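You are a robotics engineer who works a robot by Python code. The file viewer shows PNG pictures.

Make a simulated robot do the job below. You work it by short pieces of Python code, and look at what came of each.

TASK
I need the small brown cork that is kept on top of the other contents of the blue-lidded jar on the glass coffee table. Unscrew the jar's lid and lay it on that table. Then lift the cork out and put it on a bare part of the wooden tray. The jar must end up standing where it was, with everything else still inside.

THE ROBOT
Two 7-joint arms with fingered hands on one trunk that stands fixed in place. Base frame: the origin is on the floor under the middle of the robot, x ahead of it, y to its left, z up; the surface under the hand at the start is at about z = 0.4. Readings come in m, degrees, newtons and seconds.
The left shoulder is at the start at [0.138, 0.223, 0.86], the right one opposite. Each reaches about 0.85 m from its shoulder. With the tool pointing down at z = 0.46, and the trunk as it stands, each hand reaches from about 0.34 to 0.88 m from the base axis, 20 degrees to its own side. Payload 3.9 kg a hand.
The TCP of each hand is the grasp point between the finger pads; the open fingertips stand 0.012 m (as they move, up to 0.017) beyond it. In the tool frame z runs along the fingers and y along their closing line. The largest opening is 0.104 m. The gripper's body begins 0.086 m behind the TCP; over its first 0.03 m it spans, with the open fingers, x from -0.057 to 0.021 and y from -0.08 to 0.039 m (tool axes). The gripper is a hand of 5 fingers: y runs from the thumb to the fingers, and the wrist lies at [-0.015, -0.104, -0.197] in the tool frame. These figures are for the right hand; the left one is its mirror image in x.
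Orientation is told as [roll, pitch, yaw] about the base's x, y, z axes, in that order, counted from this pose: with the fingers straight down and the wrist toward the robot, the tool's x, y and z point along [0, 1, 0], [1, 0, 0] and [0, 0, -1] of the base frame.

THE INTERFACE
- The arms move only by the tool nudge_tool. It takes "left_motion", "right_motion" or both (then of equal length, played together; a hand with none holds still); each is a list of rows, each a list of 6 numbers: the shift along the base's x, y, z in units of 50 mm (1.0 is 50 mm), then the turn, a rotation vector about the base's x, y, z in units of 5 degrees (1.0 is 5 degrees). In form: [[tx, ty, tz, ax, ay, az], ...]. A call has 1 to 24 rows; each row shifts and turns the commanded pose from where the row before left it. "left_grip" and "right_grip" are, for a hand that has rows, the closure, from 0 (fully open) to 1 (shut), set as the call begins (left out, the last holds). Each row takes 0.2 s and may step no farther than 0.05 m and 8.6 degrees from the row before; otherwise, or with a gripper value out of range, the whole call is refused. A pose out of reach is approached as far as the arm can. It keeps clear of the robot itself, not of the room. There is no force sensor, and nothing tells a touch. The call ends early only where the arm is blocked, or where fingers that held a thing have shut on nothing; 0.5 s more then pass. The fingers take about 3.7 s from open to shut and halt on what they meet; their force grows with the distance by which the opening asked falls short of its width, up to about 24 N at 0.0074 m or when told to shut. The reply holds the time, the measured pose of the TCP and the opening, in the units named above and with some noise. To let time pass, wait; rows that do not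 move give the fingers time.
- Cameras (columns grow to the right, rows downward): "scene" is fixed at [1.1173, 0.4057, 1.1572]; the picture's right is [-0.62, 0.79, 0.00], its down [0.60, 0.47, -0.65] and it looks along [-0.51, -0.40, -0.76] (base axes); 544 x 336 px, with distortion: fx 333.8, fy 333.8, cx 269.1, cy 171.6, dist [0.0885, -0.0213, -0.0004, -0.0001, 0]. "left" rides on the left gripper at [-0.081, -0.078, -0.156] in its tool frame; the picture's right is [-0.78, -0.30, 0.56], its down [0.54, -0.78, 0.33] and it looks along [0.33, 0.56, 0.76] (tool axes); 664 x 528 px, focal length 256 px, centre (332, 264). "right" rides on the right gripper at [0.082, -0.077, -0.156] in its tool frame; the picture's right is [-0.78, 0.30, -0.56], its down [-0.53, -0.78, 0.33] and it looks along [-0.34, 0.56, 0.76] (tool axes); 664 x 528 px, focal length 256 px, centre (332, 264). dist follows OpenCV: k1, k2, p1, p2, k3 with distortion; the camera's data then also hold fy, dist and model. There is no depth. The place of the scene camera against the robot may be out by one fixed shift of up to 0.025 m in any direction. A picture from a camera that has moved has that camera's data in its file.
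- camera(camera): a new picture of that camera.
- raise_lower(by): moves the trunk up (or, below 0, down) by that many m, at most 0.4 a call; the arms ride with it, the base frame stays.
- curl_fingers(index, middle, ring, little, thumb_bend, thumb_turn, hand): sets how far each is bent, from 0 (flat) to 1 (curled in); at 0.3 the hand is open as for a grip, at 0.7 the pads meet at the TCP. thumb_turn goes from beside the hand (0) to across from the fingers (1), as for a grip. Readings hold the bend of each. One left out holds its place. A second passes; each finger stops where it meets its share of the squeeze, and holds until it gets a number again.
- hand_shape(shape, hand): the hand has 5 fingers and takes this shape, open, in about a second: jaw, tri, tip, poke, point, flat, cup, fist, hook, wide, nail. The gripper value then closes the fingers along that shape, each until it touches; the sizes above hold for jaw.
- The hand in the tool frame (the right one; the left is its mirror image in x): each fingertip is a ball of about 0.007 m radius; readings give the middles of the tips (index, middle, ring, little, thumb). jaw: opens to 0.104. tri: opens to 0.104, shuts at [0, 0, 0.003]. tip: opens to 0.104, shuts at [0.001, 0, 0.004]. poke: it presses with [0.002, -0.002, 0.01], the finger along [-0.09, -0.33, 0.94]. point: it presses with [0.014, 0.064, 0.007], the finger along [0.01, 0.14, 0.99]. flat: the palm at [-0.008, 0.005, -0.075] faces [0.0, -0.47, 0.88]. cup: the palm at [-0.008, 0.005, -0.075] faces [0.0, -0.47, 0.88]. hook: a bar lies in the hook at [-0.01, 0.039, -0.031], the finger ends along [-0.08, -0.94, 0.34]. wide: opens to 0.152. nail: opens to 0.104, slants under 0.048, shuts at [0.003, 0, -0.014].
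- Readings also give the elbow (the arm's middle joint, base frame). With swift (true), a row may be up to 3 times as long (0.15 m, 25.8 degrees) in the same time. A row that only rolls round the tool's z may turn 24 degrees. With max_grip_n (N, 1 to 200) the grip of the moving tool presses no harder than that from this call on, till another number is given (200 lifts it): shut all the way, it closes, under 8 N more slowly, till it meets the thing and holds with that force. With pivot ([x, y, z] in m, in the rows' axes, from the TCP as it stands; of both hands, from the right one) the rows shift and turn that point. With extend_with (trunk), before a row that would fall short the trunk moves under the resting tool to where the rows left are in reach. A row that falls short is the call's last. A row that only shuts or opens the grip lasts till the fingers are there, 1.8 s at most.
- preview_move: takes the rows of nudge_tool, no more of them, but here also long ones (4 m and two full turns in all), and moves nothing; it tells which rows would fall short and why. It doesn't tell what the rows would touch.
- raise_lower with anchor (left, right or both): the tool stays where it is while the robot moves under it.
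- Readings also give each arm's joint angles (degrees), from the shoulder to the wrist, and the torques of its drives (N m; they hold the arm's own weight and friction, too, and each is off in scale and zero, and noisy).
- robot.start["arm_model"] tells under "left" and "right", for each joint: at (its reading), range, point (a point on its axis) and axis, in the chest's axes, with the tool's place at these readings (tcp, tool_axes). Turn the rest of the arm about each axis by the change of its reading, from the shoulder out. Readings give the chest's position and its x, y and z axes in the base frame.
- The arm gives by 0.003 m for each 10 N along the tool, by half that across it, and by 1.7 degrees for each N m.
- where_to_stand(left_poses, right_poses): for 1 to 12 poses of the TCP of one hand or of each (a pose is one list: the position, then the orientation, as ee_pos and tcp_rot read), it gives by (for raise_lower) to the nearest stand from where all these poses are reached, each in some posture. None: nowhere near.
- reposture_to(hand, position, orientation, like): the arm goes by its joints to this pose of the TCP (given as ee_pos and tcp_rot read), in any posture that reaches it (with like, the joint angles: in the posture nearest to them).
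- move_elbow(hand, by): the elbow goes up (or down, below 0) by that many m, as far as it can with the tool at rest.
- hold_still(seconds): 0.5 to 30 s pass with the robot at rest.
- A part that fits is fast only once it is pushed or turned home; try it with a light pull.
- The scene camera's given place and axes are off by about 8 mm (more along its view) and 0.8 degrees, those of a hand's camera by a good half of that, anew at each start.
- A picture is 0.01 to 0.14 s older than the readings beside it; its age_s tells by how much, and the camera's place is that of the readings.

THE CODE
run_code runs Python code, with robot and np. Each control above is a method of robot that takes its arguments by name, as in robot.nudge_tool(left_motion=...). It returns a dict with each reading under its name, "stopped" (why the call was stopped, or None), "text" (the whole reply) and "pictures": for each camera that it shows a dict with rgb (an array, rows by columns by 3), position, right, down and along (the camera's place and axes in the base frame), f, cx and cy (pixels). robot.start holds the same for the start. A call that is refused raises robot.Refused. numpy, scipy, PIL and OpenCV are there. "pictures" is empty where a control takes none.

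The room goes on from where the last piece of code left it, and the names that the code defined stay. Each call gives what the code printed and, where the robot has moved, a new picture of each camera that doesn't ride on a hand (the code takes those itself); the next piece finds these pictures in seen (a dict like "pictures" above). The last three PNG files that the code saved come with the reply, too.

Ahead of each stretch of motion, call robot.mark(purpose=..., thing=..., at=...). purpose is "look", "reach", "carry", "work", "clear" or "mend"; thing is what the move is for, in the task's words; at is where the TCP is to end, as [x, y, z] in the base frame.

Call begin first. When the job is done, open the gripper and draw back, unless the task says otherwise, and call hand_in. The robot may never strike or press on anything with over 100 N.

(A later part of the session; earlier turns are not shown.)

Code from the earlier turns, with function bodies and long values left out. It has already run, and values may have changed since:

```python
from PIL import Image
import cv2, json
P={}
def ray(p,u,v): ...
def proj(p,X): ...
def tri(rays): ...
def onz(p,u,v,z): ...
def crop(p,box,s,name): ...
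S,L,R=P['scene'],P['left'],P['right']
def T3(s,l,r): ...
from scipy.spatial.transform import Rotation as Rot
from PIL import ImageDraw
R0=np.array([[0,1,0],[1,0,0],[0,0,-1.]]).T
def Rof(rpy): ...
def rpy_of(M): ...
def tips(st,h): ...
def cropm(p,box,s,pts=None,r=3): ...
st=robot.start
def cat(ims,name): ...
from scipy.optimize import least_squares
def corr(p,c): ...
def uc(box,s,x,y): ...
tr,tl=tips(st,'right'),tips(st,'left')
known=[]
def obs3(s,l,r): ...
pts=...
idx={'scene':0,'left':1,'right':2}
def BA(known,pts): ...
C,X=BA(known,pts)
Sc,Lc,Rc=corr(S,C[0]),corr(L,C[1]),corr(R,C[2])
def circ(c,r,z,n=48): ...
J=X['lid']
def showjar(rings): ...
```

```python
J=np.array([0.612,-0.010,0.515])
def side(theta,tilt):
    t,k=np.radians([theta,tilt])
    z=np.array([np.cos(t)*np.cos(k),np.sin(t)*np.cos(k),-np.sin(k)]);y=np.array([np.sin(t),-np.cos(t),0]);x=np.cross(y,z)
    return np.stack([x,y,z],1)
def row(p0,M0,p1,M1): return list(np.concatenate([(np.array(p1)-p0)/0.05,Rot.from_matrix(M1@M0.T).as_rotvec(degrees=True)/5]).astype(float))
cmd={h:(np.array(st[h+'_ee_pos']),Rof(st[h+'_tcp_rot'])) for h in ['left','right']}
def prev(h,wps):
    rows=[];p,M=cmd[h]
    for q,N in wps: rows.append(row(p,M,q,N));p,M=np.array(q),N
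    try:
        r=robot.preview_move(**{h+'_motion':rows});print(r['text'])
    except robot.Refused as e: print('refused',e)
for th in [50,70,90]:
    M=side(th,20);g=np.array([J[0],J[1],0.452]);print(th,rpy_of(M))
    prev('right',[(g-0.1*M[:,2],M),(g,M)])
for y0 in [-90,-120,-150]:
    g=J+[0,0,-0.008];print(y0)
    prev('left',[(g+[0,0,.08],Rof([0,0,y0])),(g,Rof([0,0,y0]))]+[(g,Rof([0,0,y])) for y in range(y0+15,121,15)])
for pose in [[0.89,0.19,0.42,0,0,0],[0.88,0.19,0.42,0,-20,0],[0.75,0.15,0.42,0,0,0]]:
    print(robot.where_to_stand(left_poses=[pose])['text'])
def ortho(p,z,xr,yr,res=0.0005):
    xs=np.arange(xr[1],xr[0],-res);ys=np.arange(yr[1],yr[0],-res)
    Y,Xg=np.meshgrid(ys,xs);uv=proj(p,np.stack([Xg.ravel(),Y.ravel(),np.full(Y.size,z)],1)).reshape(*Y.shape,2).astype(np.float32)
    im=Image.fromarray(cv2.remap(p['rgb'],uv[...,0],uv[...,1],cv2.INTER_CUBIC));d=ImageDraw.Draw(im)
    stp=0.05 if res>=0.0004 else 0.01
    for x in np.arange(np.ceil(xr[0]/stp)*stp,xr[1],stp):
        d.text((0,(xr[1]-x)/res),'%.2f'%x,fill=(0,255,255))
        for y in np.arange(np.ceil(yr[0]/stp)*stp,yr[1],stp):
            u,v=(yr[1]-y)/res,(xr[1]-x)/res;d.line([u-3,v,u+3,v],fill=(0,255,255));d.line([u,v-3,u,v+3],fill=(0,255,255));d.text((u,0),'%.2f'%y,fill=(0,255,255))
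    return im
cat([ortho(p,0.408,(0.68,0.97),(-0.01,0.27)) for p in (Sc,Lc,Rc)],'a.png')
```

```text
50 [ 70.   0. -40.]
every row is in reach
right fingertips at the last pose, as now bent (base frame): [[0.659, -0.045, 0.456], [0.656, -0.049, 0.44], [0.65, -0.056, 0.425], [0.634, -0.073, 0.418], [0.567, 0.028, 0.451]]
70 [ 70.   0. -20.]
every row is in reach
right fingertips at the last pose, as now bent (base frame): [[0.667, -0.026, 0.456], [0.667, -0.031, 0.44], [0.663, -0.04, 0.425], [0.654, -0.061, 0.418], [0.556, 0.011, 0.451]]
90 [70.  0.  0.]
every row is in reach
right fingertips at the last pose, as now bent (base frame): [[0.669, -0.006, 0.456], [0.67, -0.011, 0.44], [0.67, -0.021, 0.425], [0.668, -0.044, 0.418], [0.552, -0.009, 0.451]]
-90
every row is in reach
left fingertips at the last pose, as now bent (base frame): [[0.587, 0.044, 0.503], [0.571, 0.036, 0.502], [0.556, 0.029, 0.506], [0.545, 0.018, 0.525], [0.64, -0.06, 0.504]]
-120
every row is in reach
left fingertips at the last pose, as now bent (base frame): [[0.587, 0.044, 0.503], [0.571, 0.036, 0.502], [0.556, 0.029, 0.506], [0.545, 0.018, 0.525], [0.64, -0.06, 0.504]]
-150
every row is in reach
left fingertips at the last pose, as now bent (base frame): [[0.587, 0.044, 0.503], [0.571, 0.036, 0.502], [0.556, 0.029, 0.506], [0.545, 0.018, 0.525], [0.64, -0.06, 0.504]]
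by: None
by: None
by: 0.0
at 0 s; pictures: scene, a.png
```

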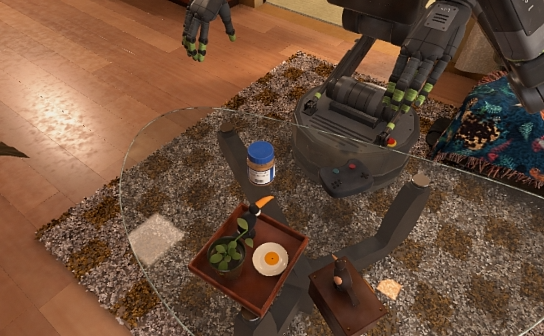

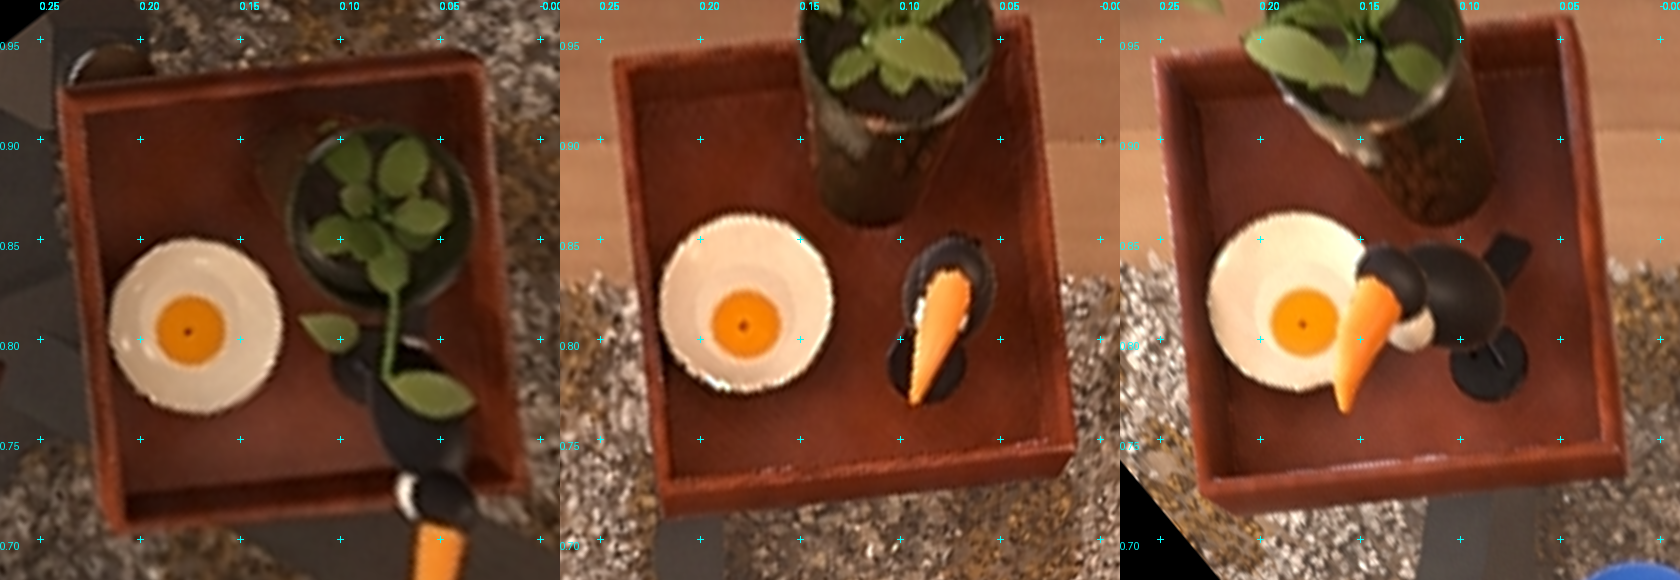

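```python
AM=robot.start['arm_model']
def fk(h,q,s=None):
    s=s or st
    m=AM[h];Rm=np.eye(3);t=np.zeros(3);P_=[]
    for i in range(7):
        a=np.array(m['axis'][i]);p=np.array(m['point'][i]);P_.append(Rm@p+t)
        Ri=Rot.from_rotvec(a/np.linalg.norm(a)*np.radians(q[i]-m['at'][i])).as_matrix()
        t=t+Rm@(p-Ri@p);Rm=Rm@Ri
    Cx=np.array(s['chest axes']).T;cp=np.array(s['chest position'])
    return Cx@(Rm@np.array(m['tcp'])+t)+cp,Cx@Rm@np.array(m['tool_axes']).T,np.array(P_)@Cx.T+cp
def ik(h,p,M,q0):
    lo,hi=np.array(AM[h]['range']).T;q0=np.clip(q0,lo+.01,hi-.01)
    def f(q):
        a,B,_=fk(h,q);return np.concatenate([(a-p)*1000,Rot.from_matrix(B@M.T).as_rotvec()*300,(q-q0)*0.02,(q-(lo+hi)/2)/(hi-lo)*1.0])
    o=least_squares(f,q0,bounds=(lo,hi));return o.x,np.linalg.norm(o.fun[:6])
print(fk('left',st['left_joint angles'])[:2])
for th in [50,70,90]:
    q,e=ik('right',np.array([J[0],J[1],.452]),side(th,20),np.array(st['right_joint angles']));print(th,q.round(),round(e,2),fk('right',q)[2][[3,5]])
q=np.array(st['left_joint angles']);g=J+[0,0,-.008]
for y in list(range(0,-181,-30))+list(range(-150,181,30)):
    q,e=ik('left',g,Rof([0,0,y]),q);print(y,q.round(),round(e,1),fk('left',q)[2][3])
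for y0,y1 in [(-180,150),(-165,165),(-150,180)]:
    prev('left',[(g+[0,0.1,.15],Rof([0,0,y0/2])),(g,Rof([0,0,y0]))]+[(g,Rof([0,0,y])) for y in range(y0+15,y1+1,15)])
for pose in [[0.875,0.19,0.42,0,-30,0],[0.875,0.19,0.42,0,-45,0],[0.75,0.185,0.42,0,0,-90],[0.75,0.185,0.42,0,0,90],[0.75,0.185,0.42,0,0,-60],[0.75,0.185,0.42,0,0,60]]:
    print(pose,robot.where_to_stand(left_poses=[pose])['text'])
```

```text
(array([0.5355, 0.2746, 0.7771]), array([[-0.0006,  1.    ,  0.0025],
       [ 1.    ,  0.0006, -0.0001],
       [-0.0001,  0.0025, -1.    ]]))
50 [ 18. -19.  -5.  92.  14. -13.  43.] 0.02 [[ 0.1111 -0.1158  0.5511]
 [ 0.4095 -0.0889  0.5053]]
70 [ 30.  10. -24.  89.  39. -16.  47.] 0.02 [[ 0.1708 -0.2701  0.5369]
 [ 0.4487 -0.1533  0.5054]]
90 [ 36.   4.  -9.  79.  75. -44.   0.] 0.02 [[ 0.2095 -0.2428  0.5403]
 [ 0.5076 -0.2006  0.5053]]
0 [ 71.  11. -61.  95.  11. -89.  60.] 0.0 [0.3712 0.266  0.6325]
-30 [ 74.  18. -61.  96.  30. -71.  33.] 0.0 [0.3745 0.31   0.649 ]
-60 [ 77.  20. -59.  88.  55. -63.  -7.] 0.0 [0.3831 0.3209 0.6642]
-90 [ 80.  15. -56.  74.  76. -72. -48.] 0.0 [0.4007 0.294  0.6756]
-120 [ 87.   6. -56.  54.  85. -88. -83.] 0.0 [0.426  0.2426 0.7028]
-150 [  95.   -7.  -60.   26.   84. -102. -119.] 0.0 [0.4418 0.1633 0.7497]
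-180 [ 101.  -19.  -67.    7.   77. -110. -152.] 13.3 [0.4315 0.0975 0.7817]
-150 [ 101.  -17.  -59.    2.   81. -101. -131.] 6.1 [0.4374 0.1092 0.7862]
-120 [ 100.  -14.  -51.    2.   83.  -91. -109.] 40.3 [0.4426 0.1274 0.7817]
-90 [100. -13. -46.   2.  80. -78. -86.] 82.6 [0.4439 0.1351 0.7778]
-60 [ 99. -15. -45.   2.  72. -64. -57.] 124.8 [0.4412 0.1263 0.7776]
-30 [100. -21. -53.   2.  54. -55. -12.] 153.0 [0.4289 0.0919 0.7811]
0 [ 62.   4. -49.  95.   1. -90.  49.] 0.0 [0.3371 0.2323 0.5988]
30 [  63.   -6.  -48.   86.  -14. -104.   71.] 0.0 [0.3379 0.1759 0.6036]
60 [  66.  -16.  -42.   70.  -24. -115.   92.] 0.0 [0.3439 0.1184 0.6264]
90 [  96.  -12.  -86.   49.   50. -115.  148.] 0.0 [0.4355 0.1382 0.7489]
120 [ 100.  -23.  -87.   18.   64. -113.  161.] 1.0 [0.4191 0.0767 0.7729]
150 [  98.  -23.  -24.    8.   15. -115.  172.] 37.9 [0.4262 0.0876 0.7787]
180 [ 115.  -23.  147.   32. -133.  -97.  172.] 98.7 [0.4436 0.1051 0.8324]
left hand would fall short: row 2, 3, 23, 24 (row 2: the arm is stretched; short by 0.022 m and 11.0 degrees; no clear posture reaches the last pose from here; it does with the tool turned by [-15.0, -26.0, 0.0] degrees about the base axes; with extend_with the robot looks for a place from which the rows are in reach)
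left fingertips at the last pose, as now bent (base frame): [[0.563, 0.025, 0.503], [0.554, 0.011, 0.502], [0.544, -0.004, 0.506], [0.54, -0.018, 0.525], [0.661, -0.039, 0.504]]
left hand would fall short: row 2, 22, 23, 24 (row 2: the arm is stretched; short by 0.007 m and 3.0 degrees; no clear posture reaches the last pose from here; it does with the tool turned by [-8.0, -29.0, 0.0] degrees about the base axes; with extend_with the robot looks for a place from which the rows are in reach)
left fingertips at the last pose, as now bent (base frame): [[0.556, 0.011, 0.503], [0.551, -0.005, 0.502], [0.545, -0.021, 0.506], [0.544, -0.036, 0.525], [0.667, -0.025, 0.504]]
left hand would fall short: row 21, 22, 23, 24 (row 21: joint 2 at its end (1 is at the shoulder); short by 0.002 m and 12.0 degrees; no clear posture reaches the last pose from here; it does with the tool turned by [0.0, -30.0, 0.0] degrees about the base axes; with extend_with the robot looks for a place from which the rows are in reach)
left fingertips at the last pose, as now bent (base frame): [[0.552, -0.003, 0.503], [0.551, -0.02, 0.502], [0.55, -0.037, 0.506], [0.553, -0.052, 0.525], [0.669, -0.009, 0.504]]
[0.875, 0.19, 0.42, 0, -30, 0] by: None
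[0.875, 0.19, 0.42, 0, -45, 0] by: None
[0.75, 0.185, 0.42, 0, 0, -90] by: None
[0.75, 0.185, 0.42, 0, 0, 90] by: None
[0.75, 0.185, 0.42, 0, 0, -60] by: None
[0.75, 0.185, 0.42, 0, 0, 60] by: None
at 0 s; pictures: scene
```

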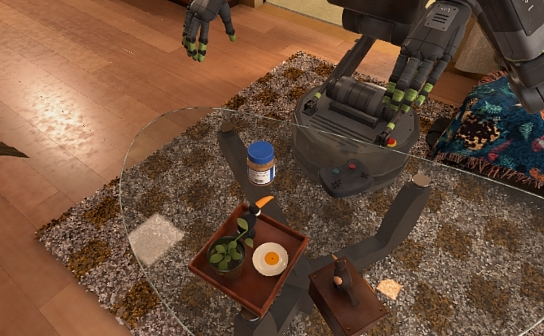

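```python
from scipy.spatial.transform import Slerp
def ease(n,a=0.2):
    t=(np.arange(n)+.5)/n;w=np.minimum(1,np.minimum(t,1-t)/a+0.15) if a>0 else np.ones(n)
    return np.cumsum(w)/w.sum()
def path(h,p1,M1,n,ctrl=(),a=0.2,rot_end=1.0):
    p0,M0=cmd[h];B=[p0]+[np.array(c,float) for c in ctrl]+[np.array(p1,float)]
    rv=Rot.from_matrix(M1@M0.T).as_rotvec();out=[]
    for s in ease(n,a):
        b=list(B)
        while len(b)>1:b=[b[i]*(1-s)+b[i+1]*s for i in range(len(b)-1)]
        out.append((b[0],Rot.from_rotvec(rv*min(1,s/rot_end)).as_matrix()@M0))
    return out
def rows_of(h,wps):
    p,M=cmd[h];rows=[]
    for q,N in wps: rows.append(row(p,M,q,N));p,M=np.array(q),N
    return rows
def show(r,hs=('left','right')):
    print('stopped',r['stopped'],'clock',r['clock'])
    for h in hs:
        print(h,r[h+'_ee_pos'],r[h+'_tcp_rot'],'w',r[h+'_gripper_width'],'cmd',cmd[h][0],rpy_of(cmd[h][1]).round(1))
        print('  bend',r[h+'_bend'],'tips',r[h+'_fingertips']);print('  q',r[h+'_joint angles'],'tau',r[h+'_joint torques'],'elbow',r[h+'_elbow'])
def go(left=None,right=None,**kw):
    global last
    a={}
    if left:a['left_motion']=rows_of('left',left)
    if right:a['right_motion']=rows_of('right',right)
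    last=robot.nudge_tool(**a,**kw)
    if left:cmd['left']=(np.array(left[-1][0]),left[-1][1])
    if right:cmd['right']=(np.array(right[-1][0]),right[-1][1])
    show(last)
    if last['stopped']:print(last['text'])
    return last
def snap(c): return robot.camera(camera=c)['pictures'][c]
MR=side(70,20);gR=np.array([J[0],J[1],0.453])
preR=gR-0.085*MR[:,2]
ML=Rof([0,0,-145]);preL=np.array([J[0],J[1],0.57])-0.003*ML[:,0]
wl=path('left',preL,ML,22,ctrl=[[0.60,0.03,0.70]]);wr=path('right',preR,MR,22,ctrl=[gR-0.19*MR[:,2]+[0,0,0.02]])
pv=robot.preview_move(left_motion=rows_of('left',wl),right_motion=rows_of('right',wr));print(pv['text'])
if 'every row is in reach' in pv['text']:
    robot.mark(purpose='reach',thing='the blue-lidded jar and its lid',at=[float(v) for v in gR])
    go(wl,wr,left_grip=0,right_grip=0)
    st1=last;S1,L1,R1=snap('scene'),snap('left'),snap('right')
    pp=np.concatenate([circ(J,.035,.515),circ(J,.035,.493),circ(J,.04,.403)])
    cropm(corr(S1,C[0]),(160,40,380,260),5,np.concatenate([tips(st1,'left'),tips(st1,'right')])).save('a.png')
    cropm(corr(L1,C[1]),(0,0,664,528),2,pp,2).save('b.png');cropm(corr(R1,C[2]),(0,0,664,528),2,np.concatenate([pp,tips(st1,'left')]),2).save('c.png')
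```

```text
every row is in reach
left fingertips at the last pose, as now bent (base frame): [[0.558, -0.035, 0.566], [0.566, -0.05, 0.565], [0.575, -0.064, 0.569], [0.586, -0.075, 0.588], [0.657, 0.027, 0.567]]
right fingertips at the last pose, as now bent (base frame): [[0.64, -0.101, 0.486], [0.639, -0.106, 0.47], [0.636, -0.115, 0.455], [0.626, -0.136, 0.448], [0.529, -0.064, 0.481]]
stopped None clock 5.5
left [0.6085, -0.0079, 0.5695] [-0.1, -0.4, -144.8] w 0.1039 cmd [ 0.6103 -0.0075  0.57  ] [   0.    0. -145.]
  bend [0.3, 0.3, 0.3, 0.3, 0.3, 0.97] tips [[-0.0057, 0.058, 0.0029], [0.0109, 0.0596, 0.0042], [0.0283, 0.0595, 0.0003], [0.0429, 0.0571, -0.019], [0.0005, -0.0591, 0.0022]]
  q [97.0, 0.8, -62.1, 43.6, 92.4, -103.0, -102.9] tau [14.34, -1.74, 4.03, 3.51, 0.7, -0.17, -0.08] elbow [0.4481, 0.2084, 0.7557]
right [0.5844, -0.0859, 0.4811] [70.0, 0.0, -20.0] w 0.1037 cmd [ 0.5847 -0.0851  0.4821] [ 70.  -0. -20.]
  bend [0.3, 0.3, 0.3, 0.3, 0.3, 0.97] tips [[0.0069, 0.0588, 0.0024], [-0.0113, 0.059, 0.0037], [-0.0275, 0.0588, -0.0003], [-0.0428, 0.0573, -0.0195], [-0.0005, -0.0589, 0.0021]]
  q [27.0, 29.0, -29.1, 100.2, 29.4, -11.1, 72.9] tau [5.99, 4.98, 2.02, 4.87, -0.01, 0.85, -0.04] elbow [0.1565, -0.3733, 0.5678]
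at 6 s; pictures: scene, a.png, b.png, c.png
```

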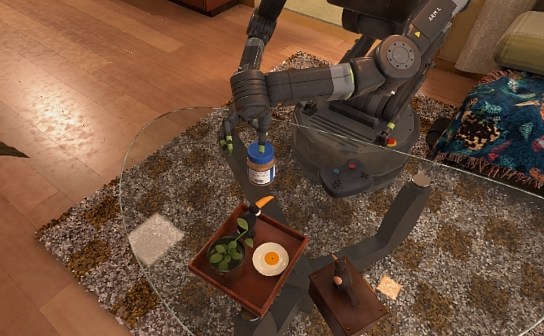

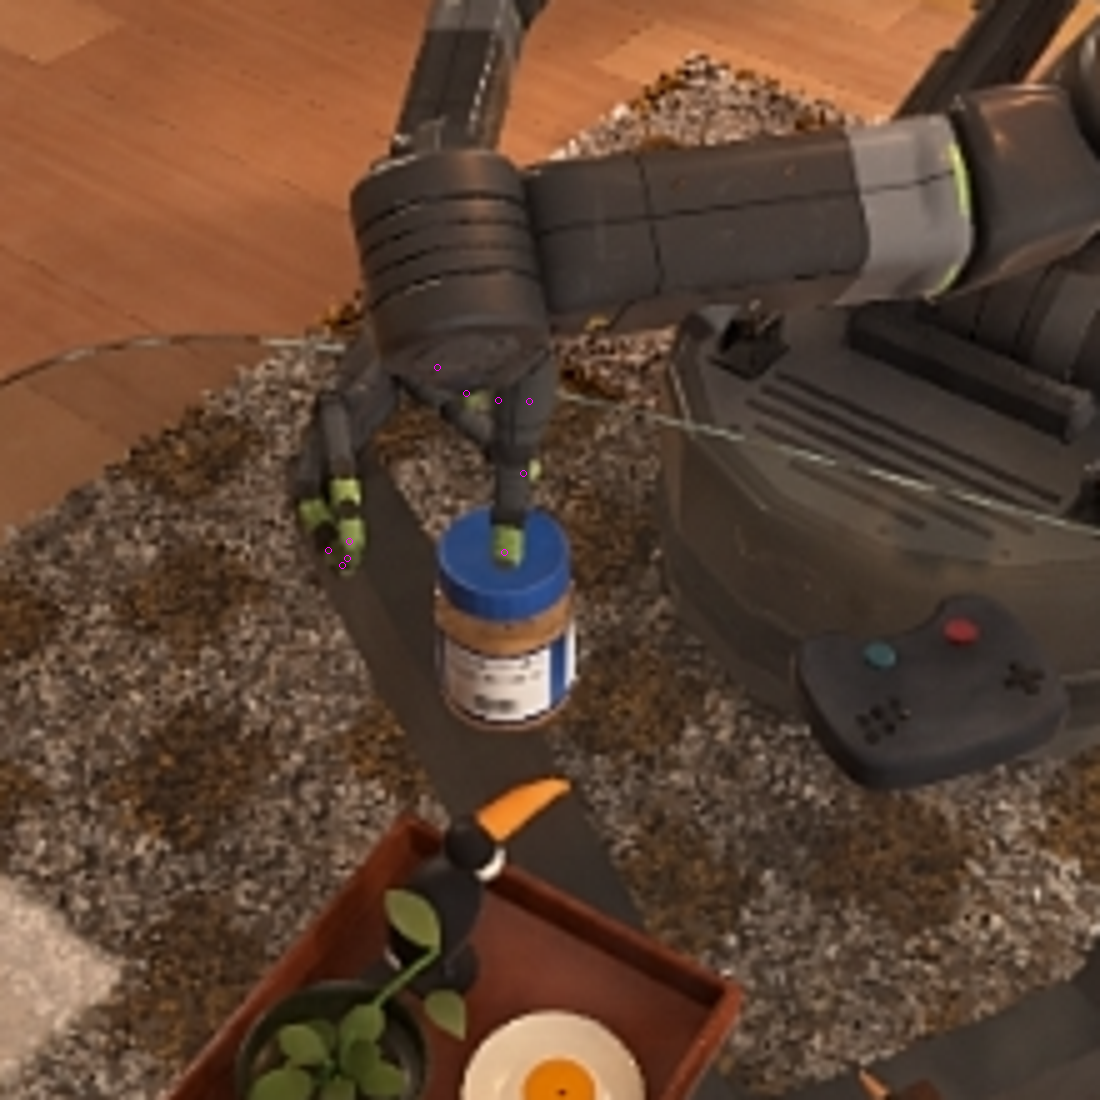

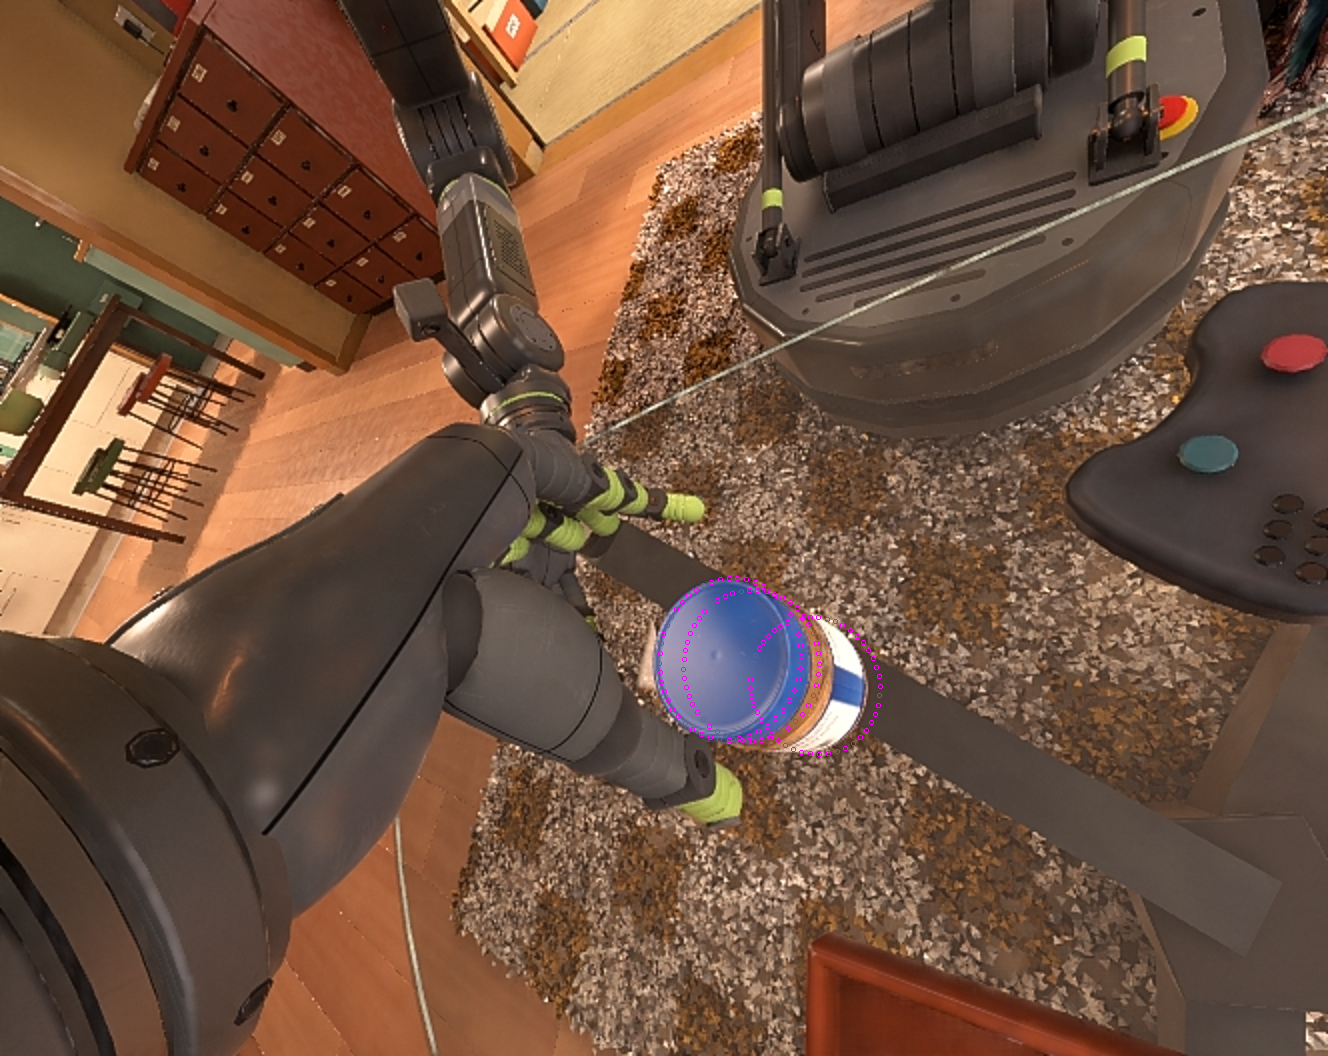

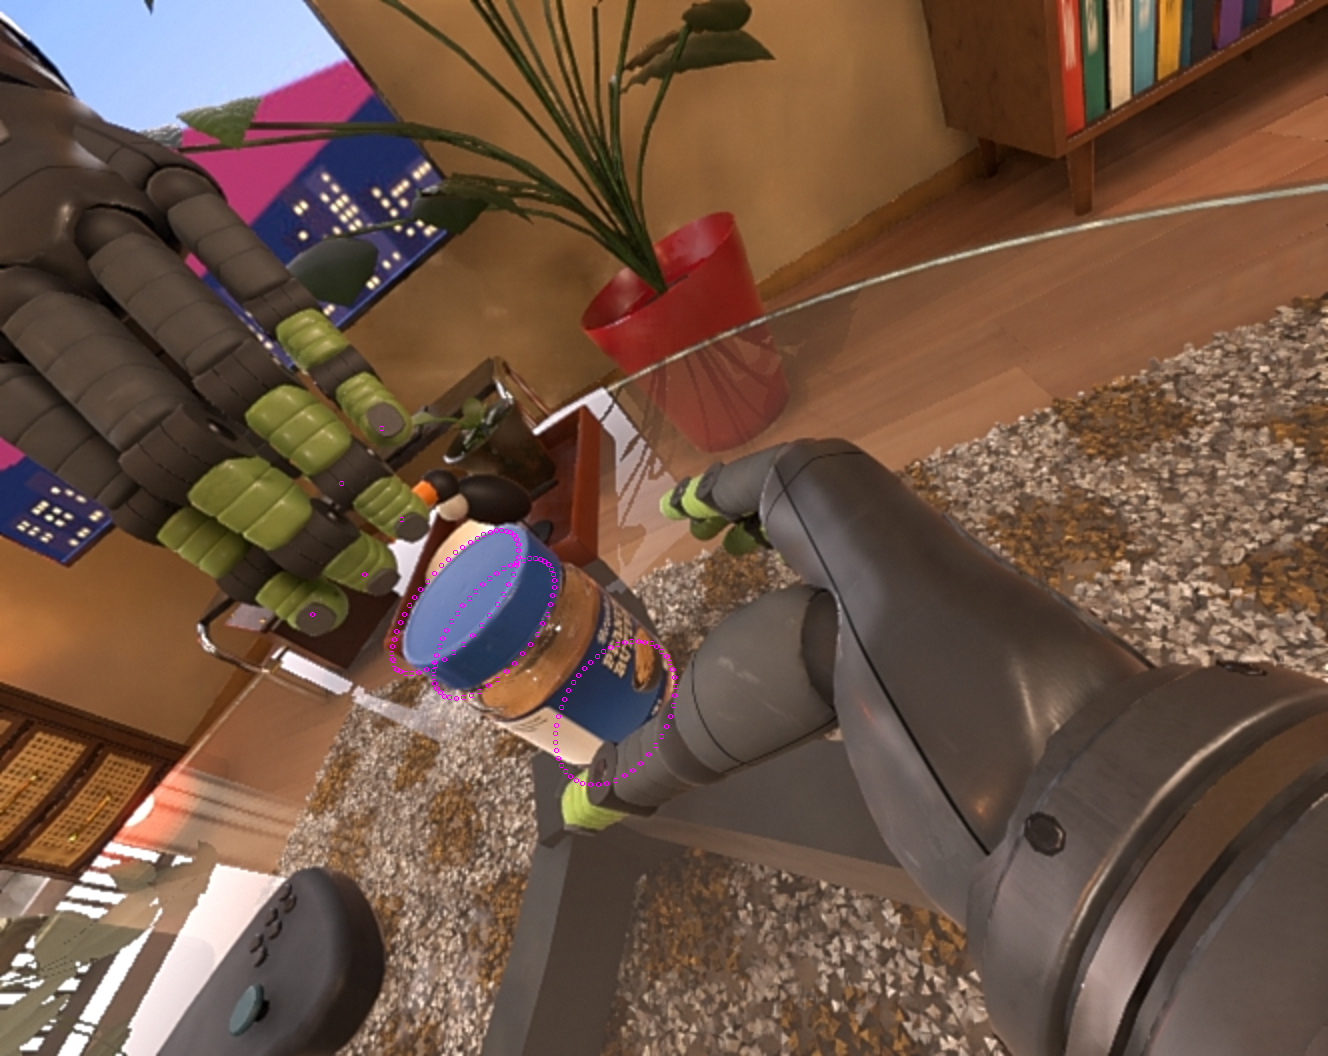

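```python
def lidcontour(p,c,Jc=None,zt=.515,zb=.493,s=4):
    Jc=J if Jc is None else Jc
    im=cv2.resize(p['rgb'],None,fx=s,fy=s,interpolation=cv2.INTER_CUBIC).astype(float)
    m=((im[...,2]-im[...,0])/(im[...,2]+im[...,0]+10)>0.04).astype(np.uint8)
    hull=cv2.convexHull(((proj(corr(p,C[idx[c]]),np.concatenate([circ(Jc,.04,zt+.003),circ(Jc,.04,zb-.003)]))+.5)*s-.5).astype(np.int32))
    k=np.zeros_like(m);cv2.fillConvexPoly(k,hull,1);m*=k
    m=cv2.morphologyEx(m,cv2.MORPH_OPEN,np.ones((7,7),np.uint8))
    cs,_=cv2.findContours(m,cv2.RETR_EXTERNAL,cv2.CHAIN_APPROX_NONE);cc=max(cs,key=cv2.contourArea)[:,0]
    return (cc[np.linspace(0,len(cc)-1,40).astype(int)]+.5)/s-.5
sil=[(c,p,lidcontour(p,c)) for c,p in [('scene',S),('left',L),('right',R),('left',L1),('right',R1)]]
from scipy.spatial import ConvexHull
def hulld(uv,q):
    E=ConvexHull(uv).equations;return (q@E[:,:2].T+E[:,2]).max(1)
pts.pop('lid')
pts['red'].append(('left',L1,uc((0,0),2,1293,352)));pts['teal']+=[('left',L1,uc((0,0),2,1208,453)),('right',R1,uc((0,0),2,245,1008))]
known.append(('left',L1,tips(st1,'right')[4],uc((0,0),2,692,509),1.0))
known.append(('scene',S,tips(st1,'left')[4],uc((160,40),5,506,550),0.7))
def BA2():
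    names=list(pts)
    x0=np.concatenate([C.ravel()]+[X[n] for n in names]+[[J[0],J[1],.515,.493,.035]])
    sig=np.array([.012,.012,.015,.009,.009,.009]+[.003,.003,.004,.006,.006,.006]*2)
    def res(x):
        C=x[:18].reshape(3,6);r=list(x[:18]/sig);ca={}
        def cc(c,p):
            if id(p) not in ca:ca[id(p)]=corr(p,C[idx[c]])
            return ca[id(p)]
        for c,p,X_,uv,s in known: r+=list((proj(cc(c,p),X_)[0]-uv)/s)
        for i,n in enumerate(names):
            for c,p,uv in pts[n]: r+=list((proj(cc(c,p),x[18+3*i:21+3*i])[0]-uv)/0.7)
        jx,jy,zt,zb,rr=x[-5:];cy=np.concatenate([circ((jx,jy),rr-.001,zt),circ((jx,jy),rr,zt-.001),circ((jx,jy),rr,zb)])
        for c,p,q in sil:r+=list(hulld(proj(cc(c,p),cy),q)/1.5)
        return np.array(r)
    o=least_squares(res,x0,x_scale=0.01,loss='soft_l1')
    sd=np.sqrt(np.diag(np.linalg.inv(o.jac.T@o.jac)))
    print('cost',o.cost,len(o.fun));print(o.x[:18].reshape(3,6))
    for i,n in enumerate(names):print(n,o.x[18+3*i:21+3*i])
    print('lid',o.x[-5:],sd[-5:], (o.fun[-200:].reshape(5,40)*1.5).std(1))
    return o.x[:18].reshape(3,6),{n:o.x[18+3*i:21+3*i] for i,n in enumerate(names)},o.x[-5:]
C,X,lid=BA2()
J=lid[:3].copy()
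pp=np.concatenate([circ(J,lid[4],lid[2]),circ(J,lid[4],lid[3]),circ(J,.039,.407),circ(J,.039,.462)])
cropm(corr(L1,C[1]),(310,270,460,400),7,pp,2).save('b.png');cropm(corr(R1,C[2]),(180,240,360,410),6,pp,2).save('c.png')
```

```text
cost 27.888287788303398 312
[[ 0.0053  0.0017  0.0099  0.0176 -0.      0.005 ]
 [ 0.0017  0.0006  0.0021  0.0002  0.0047  0.0022]
 [ 0.0007 -0.0041 -0.0029 -0.0056  0.0189 -0.    ]]
c1 [0.7322 0.0171 0.4222]
c2 [0.7152 0.2131 0.4224]
c3 [0.9249 0.2374 0.4205]
c4 [0.943  0.0388 0.4246]
candle [0.8053 0.1747 0.4102]
padR [ 0.5066 -0.25    0.3987]
padL [0.3348 0.3587 0.3952]
red [0.4456 0.1887 0.4392]
teal [0.4914 0.1612 0.4408]
beak [0.7133 0.1086 0.5014]
lid [ 0.6129 -0.0127  0.514   0.495   0.0357] [0.0004 0.0005 0.0008 0.0008 0.0002] [0.3432 0.3051 0.4295 0.3871 0.5825]
at 6 s; pictures: b.png, c.png
```

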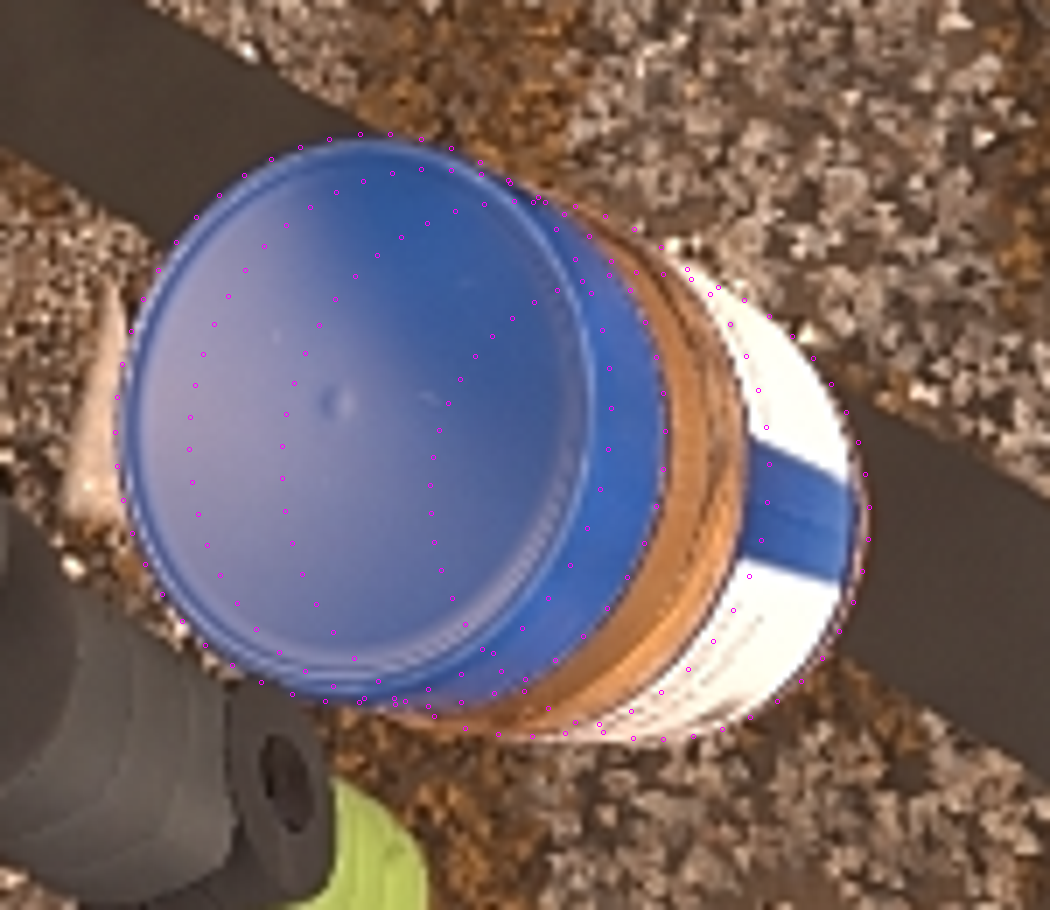

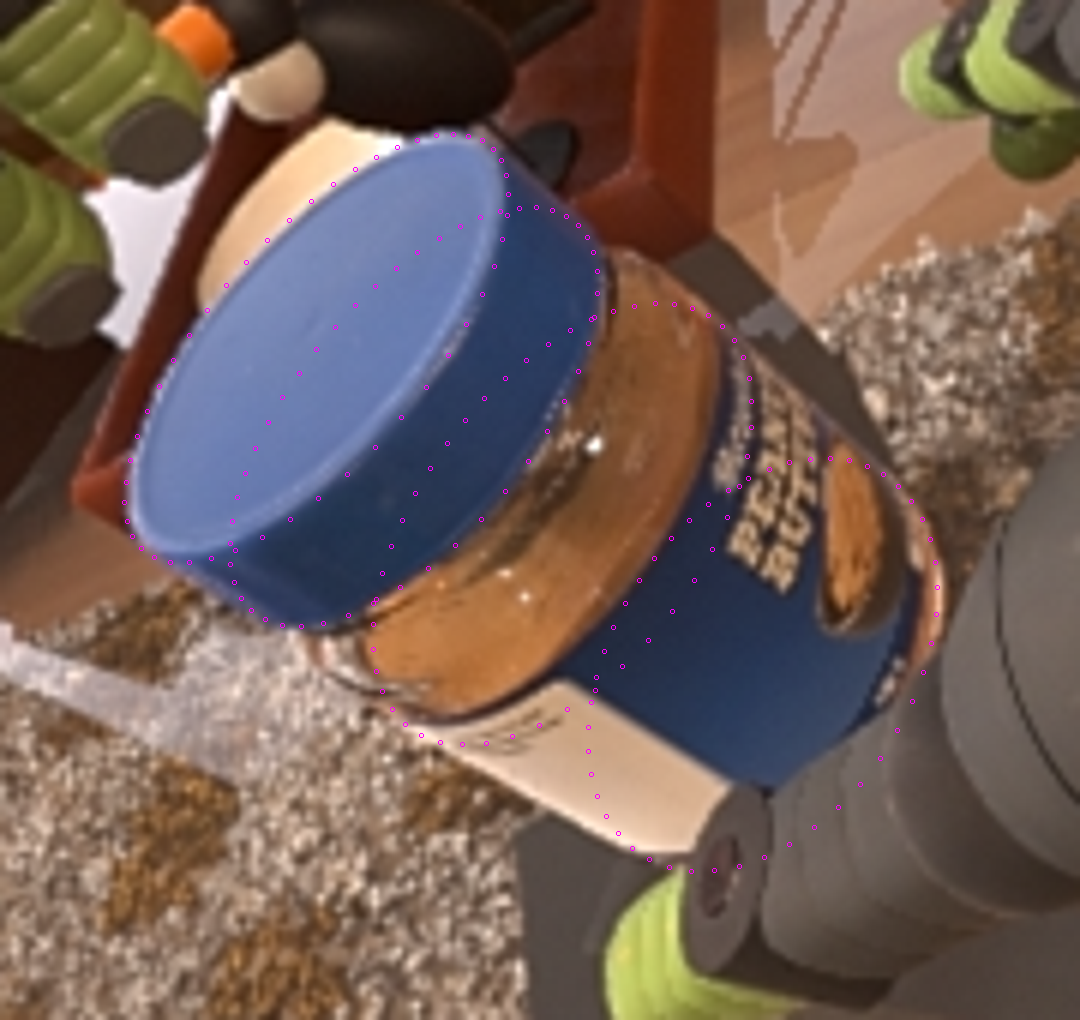

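```python
J=np.array([0.6127,-0.0125,0.514]);J0=J.copy()
gR=np.array([J[0]+.0003,J[1]+.0008,0.454])
robot.mark(purpose='reach',thing='the blue-lidded jar',at=[float(v) for v in gR])
go(right=path('right',gR,MR,7,a=0.3),right_grip=0.05)
go(right=[cmd['right']],right_grip=1.0)
def look(rings=None):
    global S2,L2,R2
    S2,L2,R2=snap('scene'),snap('left'),snap('right')
    pp=np.concatenate([circ(J,.0355,.514),circ(J,.0355,.495),circ(J,.039,.407)]) if rings is None else rings
    cropm(corr(S2,C[0]),(180,70,340,230),6).save('a.png')
    cropm(corr(L2,C[1]),(220,180,480,440),4,pp,2).save('b.png');cropm(corr(R2,C[2]),(120,180,420,460),4,pp,2).save('c.png')
look()
```

```text
stopped None clock 7.3
left [0.6084, -0.0061, 0.5699] [-0.1, -0.4, -144.8] w 0.1039 cmd [ 0.6103 -0.0075  0.57  ] [   0.    0. -145.]
  bend [0.3, 0.3, 0.3, 0.3, 0.3, 0.97] tips [[-0.0057, 0.058, 0.0029], [0.0109, 0.0596, 0.0042], [0.0283, 0.0595, 0.0003], [0.0429, 0.0571, -0.019], [0.0005, -0.0591, 0.0022]]
  q [96.8, 0.9, -62.1, 44.0, 92.4, -103.0, -102.7] tau [14.23, -1.16, 3.79, 3.99, 0.71, -0.16, 0.0] elbow [0.4448, 0.2095, 0.754]
right [0.6121, -0.0129, 0.4532] [70.0, 0.0, -20.0] w 0.0976 cmd [ 0.613  -0.0117  0.454 ] [ 70.   0. -20.]
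  bend [0.32, 0.32, 0.32, 0.34, 0.32, 0.97] tips [[0.0055, 0.0559, 0.0042], [-0.0105, 0.0565, 0.0035], [-0.0265, 0.0565, -0.0004], [-0.0429, 0.055, -0.0194], [0.0001, -0.0573, 0.0026]]
  q [32.3, 15.3, -31.3, 88.4, 23.9, -10.7, 69.1] tau [7.25, 0.76, 1.27, 5.35, 0.03, 0.64, -0.05] elbow [0.1838, -0.2992, 0.5422]
stopped None clock 9.2
left [0.6086, -0.006, 0.5698] [-0.1, -0.4, -144.8] w 0.1039 cmd [ 0.6103 -0.0075  0.57  ] [   0.    0. -145.]
  bend [0.3, 0.3, 0.3, 0.3, 0.3, 0.97] tips [[-0.0057, 0.058, 0.0029], [0.0109, 0.0596, 0.0042], [0.0283, 0.0595, 0.0003], [0.0429, 0.0571, -0.019], [0.0005, -0.0591, 0.0022]]
  q [96.8, 0.9, -62.1, 43.9, 92.4, -103.0, -102.7] tau [14.43, -1.69, 3.92, 3.44, 0.79, -0.16, -0.03] elbow [0.4448, 0.2095, 0.754]
right [0.6122, -0.0133, 0.4532] [70.0, -0.2, -20.0] w 0.0807 cmd [ 0.613  -0.0117  0.454 ] [ 70.   0. -20.]
  bend [0.44, 0.44, 0.45, 0.47, 0.35, 0.99] tips [[0.0054, 0.0407, 0.0034], [-0.0115, 0.041, 0.004], [-0.0283, 0.0395, -0.0007], [-0.0422, 0.0392, -0.0121], [0.0006, -0.0443, 0.0045]]
  q [32.2, 15.3, -31.2, 88.4, 23.7, -10.6, 69.0] tau [7.07, -0.04, 0.77, 5.19, 0.14, 0.73, 0.01] elbow [0.181, -0.2987, 0.5444]
at 9 s; pictures: scene, a.png, b.png, c.png
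```

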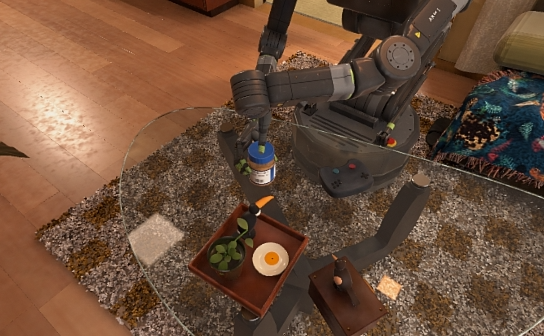

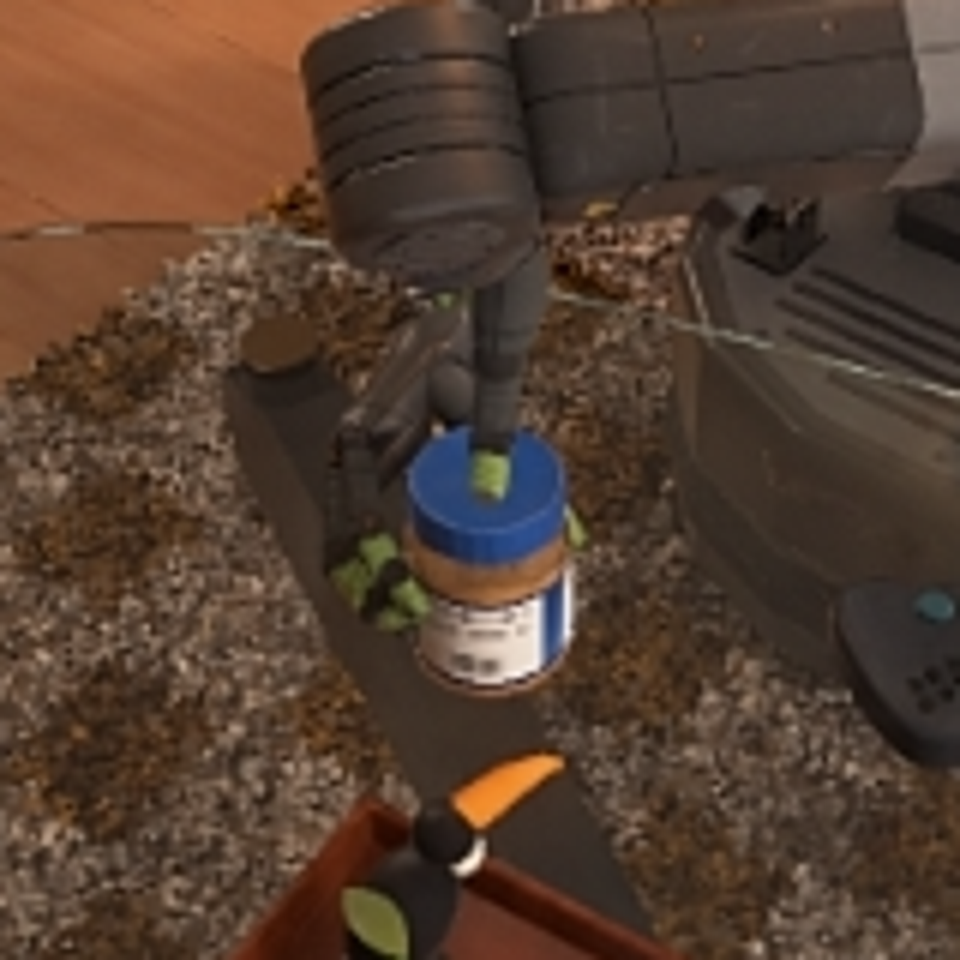

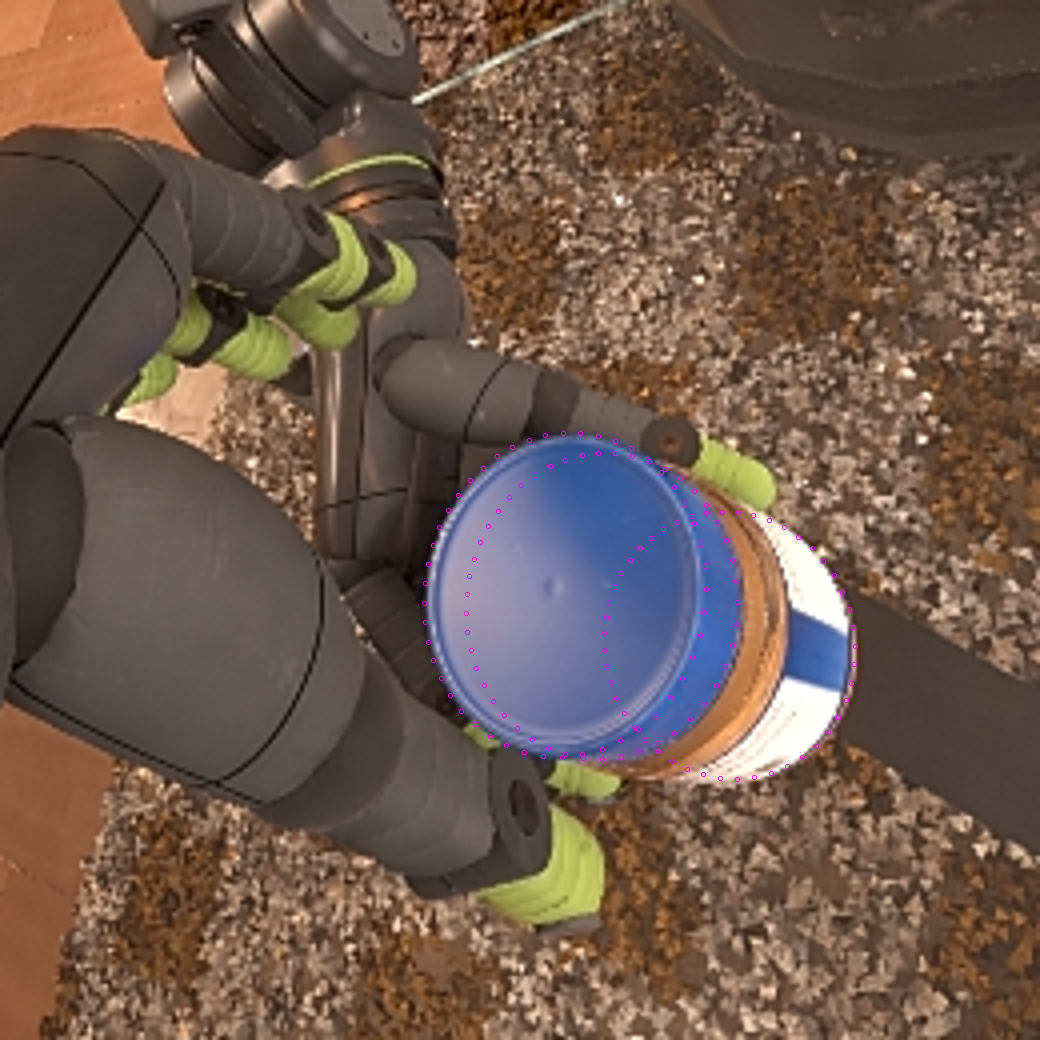

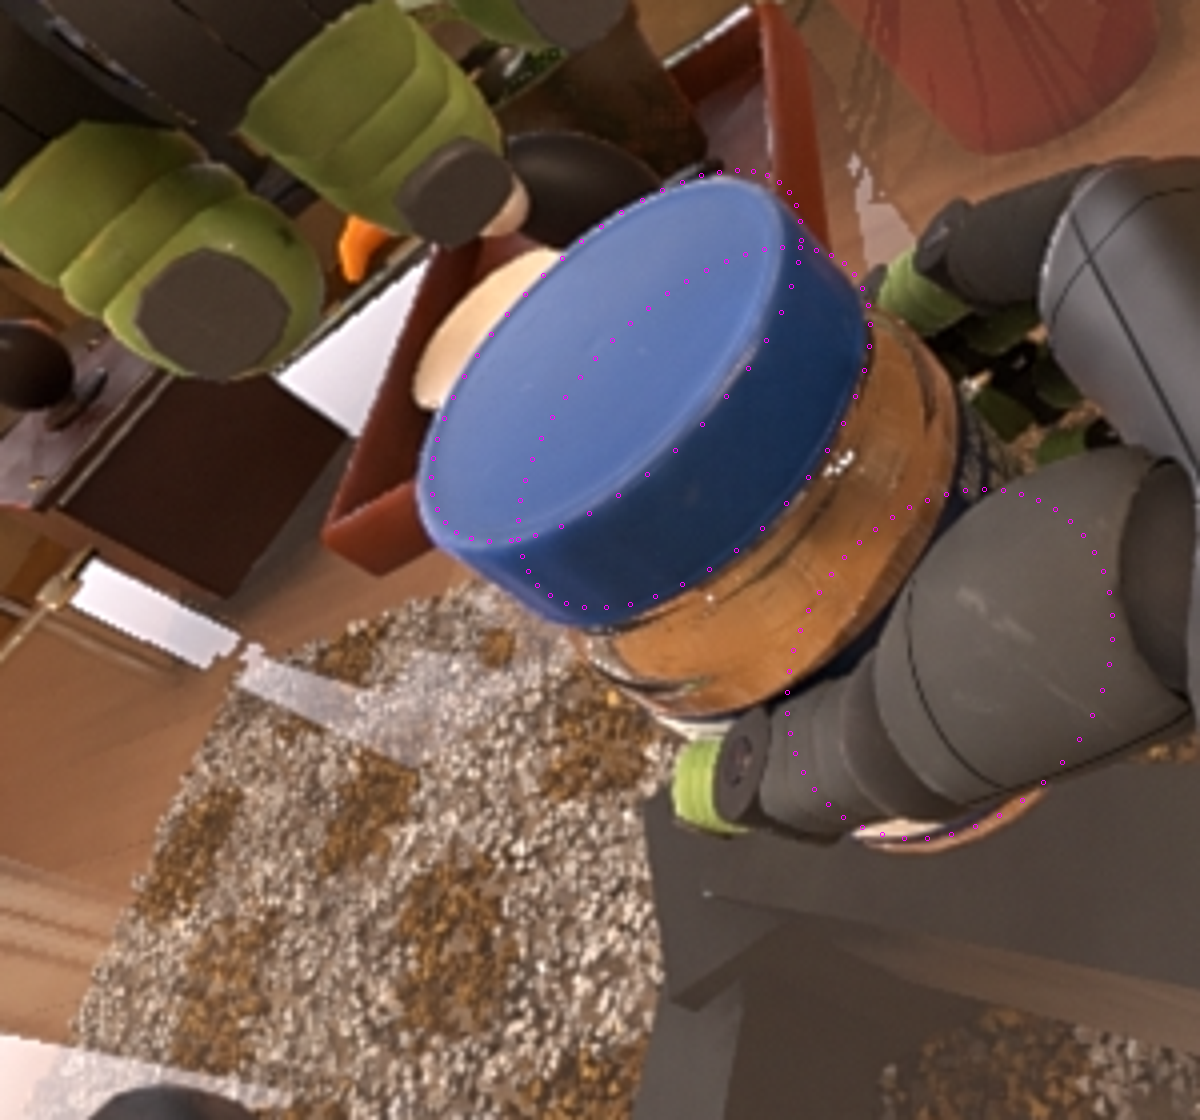

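```python
gL=np.array([J[0]+.0007,J[1]-.0003,0.5085])-0.003*ML[:,0]
robot.mark(purpose='reach',thing="the jar's lid",at=[float(v) for v in gL])
go(left=path('left',gL,ML,6,a=0.3),left_grip=0.15)
if not last['stopped'] and np.linalg.norm(np.array(last['left_ee_pos'])-gL)<0.004:
    go(left=[cmd['left']],left_grip=1.0)
look()
```

```text
stopped None clock 10.8
left [0.6095, -0.0095, 0.5076] [-0.1, -0.4, -144.8] w 0.0898 cmd [ 0.6117 -0.0103  0.5085] [   0.    0. -145.]
  bend [0.36, 0.36, 0.36, 0.37, 0.36, 0.98] tips [[-0.0053, 0.0508, 0.004], [0.0116, 0.0523, 0.0041], [0.027, 0.0524, 0.0006], [0.043, 0.0506, -0.0153], [-0.0001, -0.0522, 0.0025]]
  q [95.4, -2.4, -69.9, 33.4, 95.4, -96.5, -111.4] tau [13.98, -1.3, 3.35, 3.57, 0.72, -0.17, 0.02] elbow [0.4446, 0.1904, 0.7439]
right [0.6122, -0.0133, 0.4532] [70.0, -0.2, -20.0] w 0.0804 cmd [ 0.613  -0.0117  0.454 ] [ 70.   0. -20.]
  bend [0.44, 0.44, 0.45, 0.48, 0.35, 0.99] tips [[0.0056, 0.0403, 0.0042], [-0.0115, 0.041, 0.004], [-0.0283, 0.0395, -0.0007], [-0.0423, 0.0378, -0.0122], [0.0006, -0.0443, 0.0045]]
  q [32.3, 15.3, -31.3, 88.3, 23.7, -10.5, 69.0] tau [6.48, 1.37, 0.65, 5.37, 0.2, 0.56, -0.05] elbow [0.1814, -0.3, 0.5459]
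stopped None clock 12.8
left [0.6099, -0.0085, 0.5073] [-0.1, -0.4, -144.8] w 0.0645 cmd [ 0.6117 -0.0103  0.5085] [   0.    0. -145.]
  bend [0.45, 0.44, 0.49, 0.46, 0.47, 0.99] tips [[-0.006, 0.0398, 0.0039], [0.0106, 0.0409, 0.0043], [0.0282, 0.0336, 0.0004], [0.0423, 0.0405, -0.0123], [-0.002, -0.0394, 0.0033]]
  q [95.3, -2.3, -69.9, 33.4, 95.3, -96.6, -111.4] tau [14.45, -2.76, 3.47, 3.74, 1.05, -0.16, 0.01] elbow [0.4427, 0.1929, 0.7425]
right [0.6119, -0.0133, 0.4533] [69.9, -0.2, -19.8] w 0.0801 cmd [ 0.613  -0.0117  0.454 ] [ 70.   0. -20.]
  bend [0.44, 0.44, 0.45, 0.48, 0.35, 0.99] tips [[0.0056, 0.0403, 0.0042], [-0.0115, 0.041, 0.004], [-0.0267, 0.0401, -0.0002], [-0.0423, 0.0378, -0.0122], [0.0006, -0.0443, 0.0045]]
  q [32.4, 15.5, -31.4, 88.4, 23.9, -10.5, 69.0] tau [7.33, 2.04, 0.55, 4.65, 0.25, 0.51, -0.01] elbow [0.184, -0.3025, 0.542]
at 13 s; pictures: scene, a.png, b.png, c.png
```

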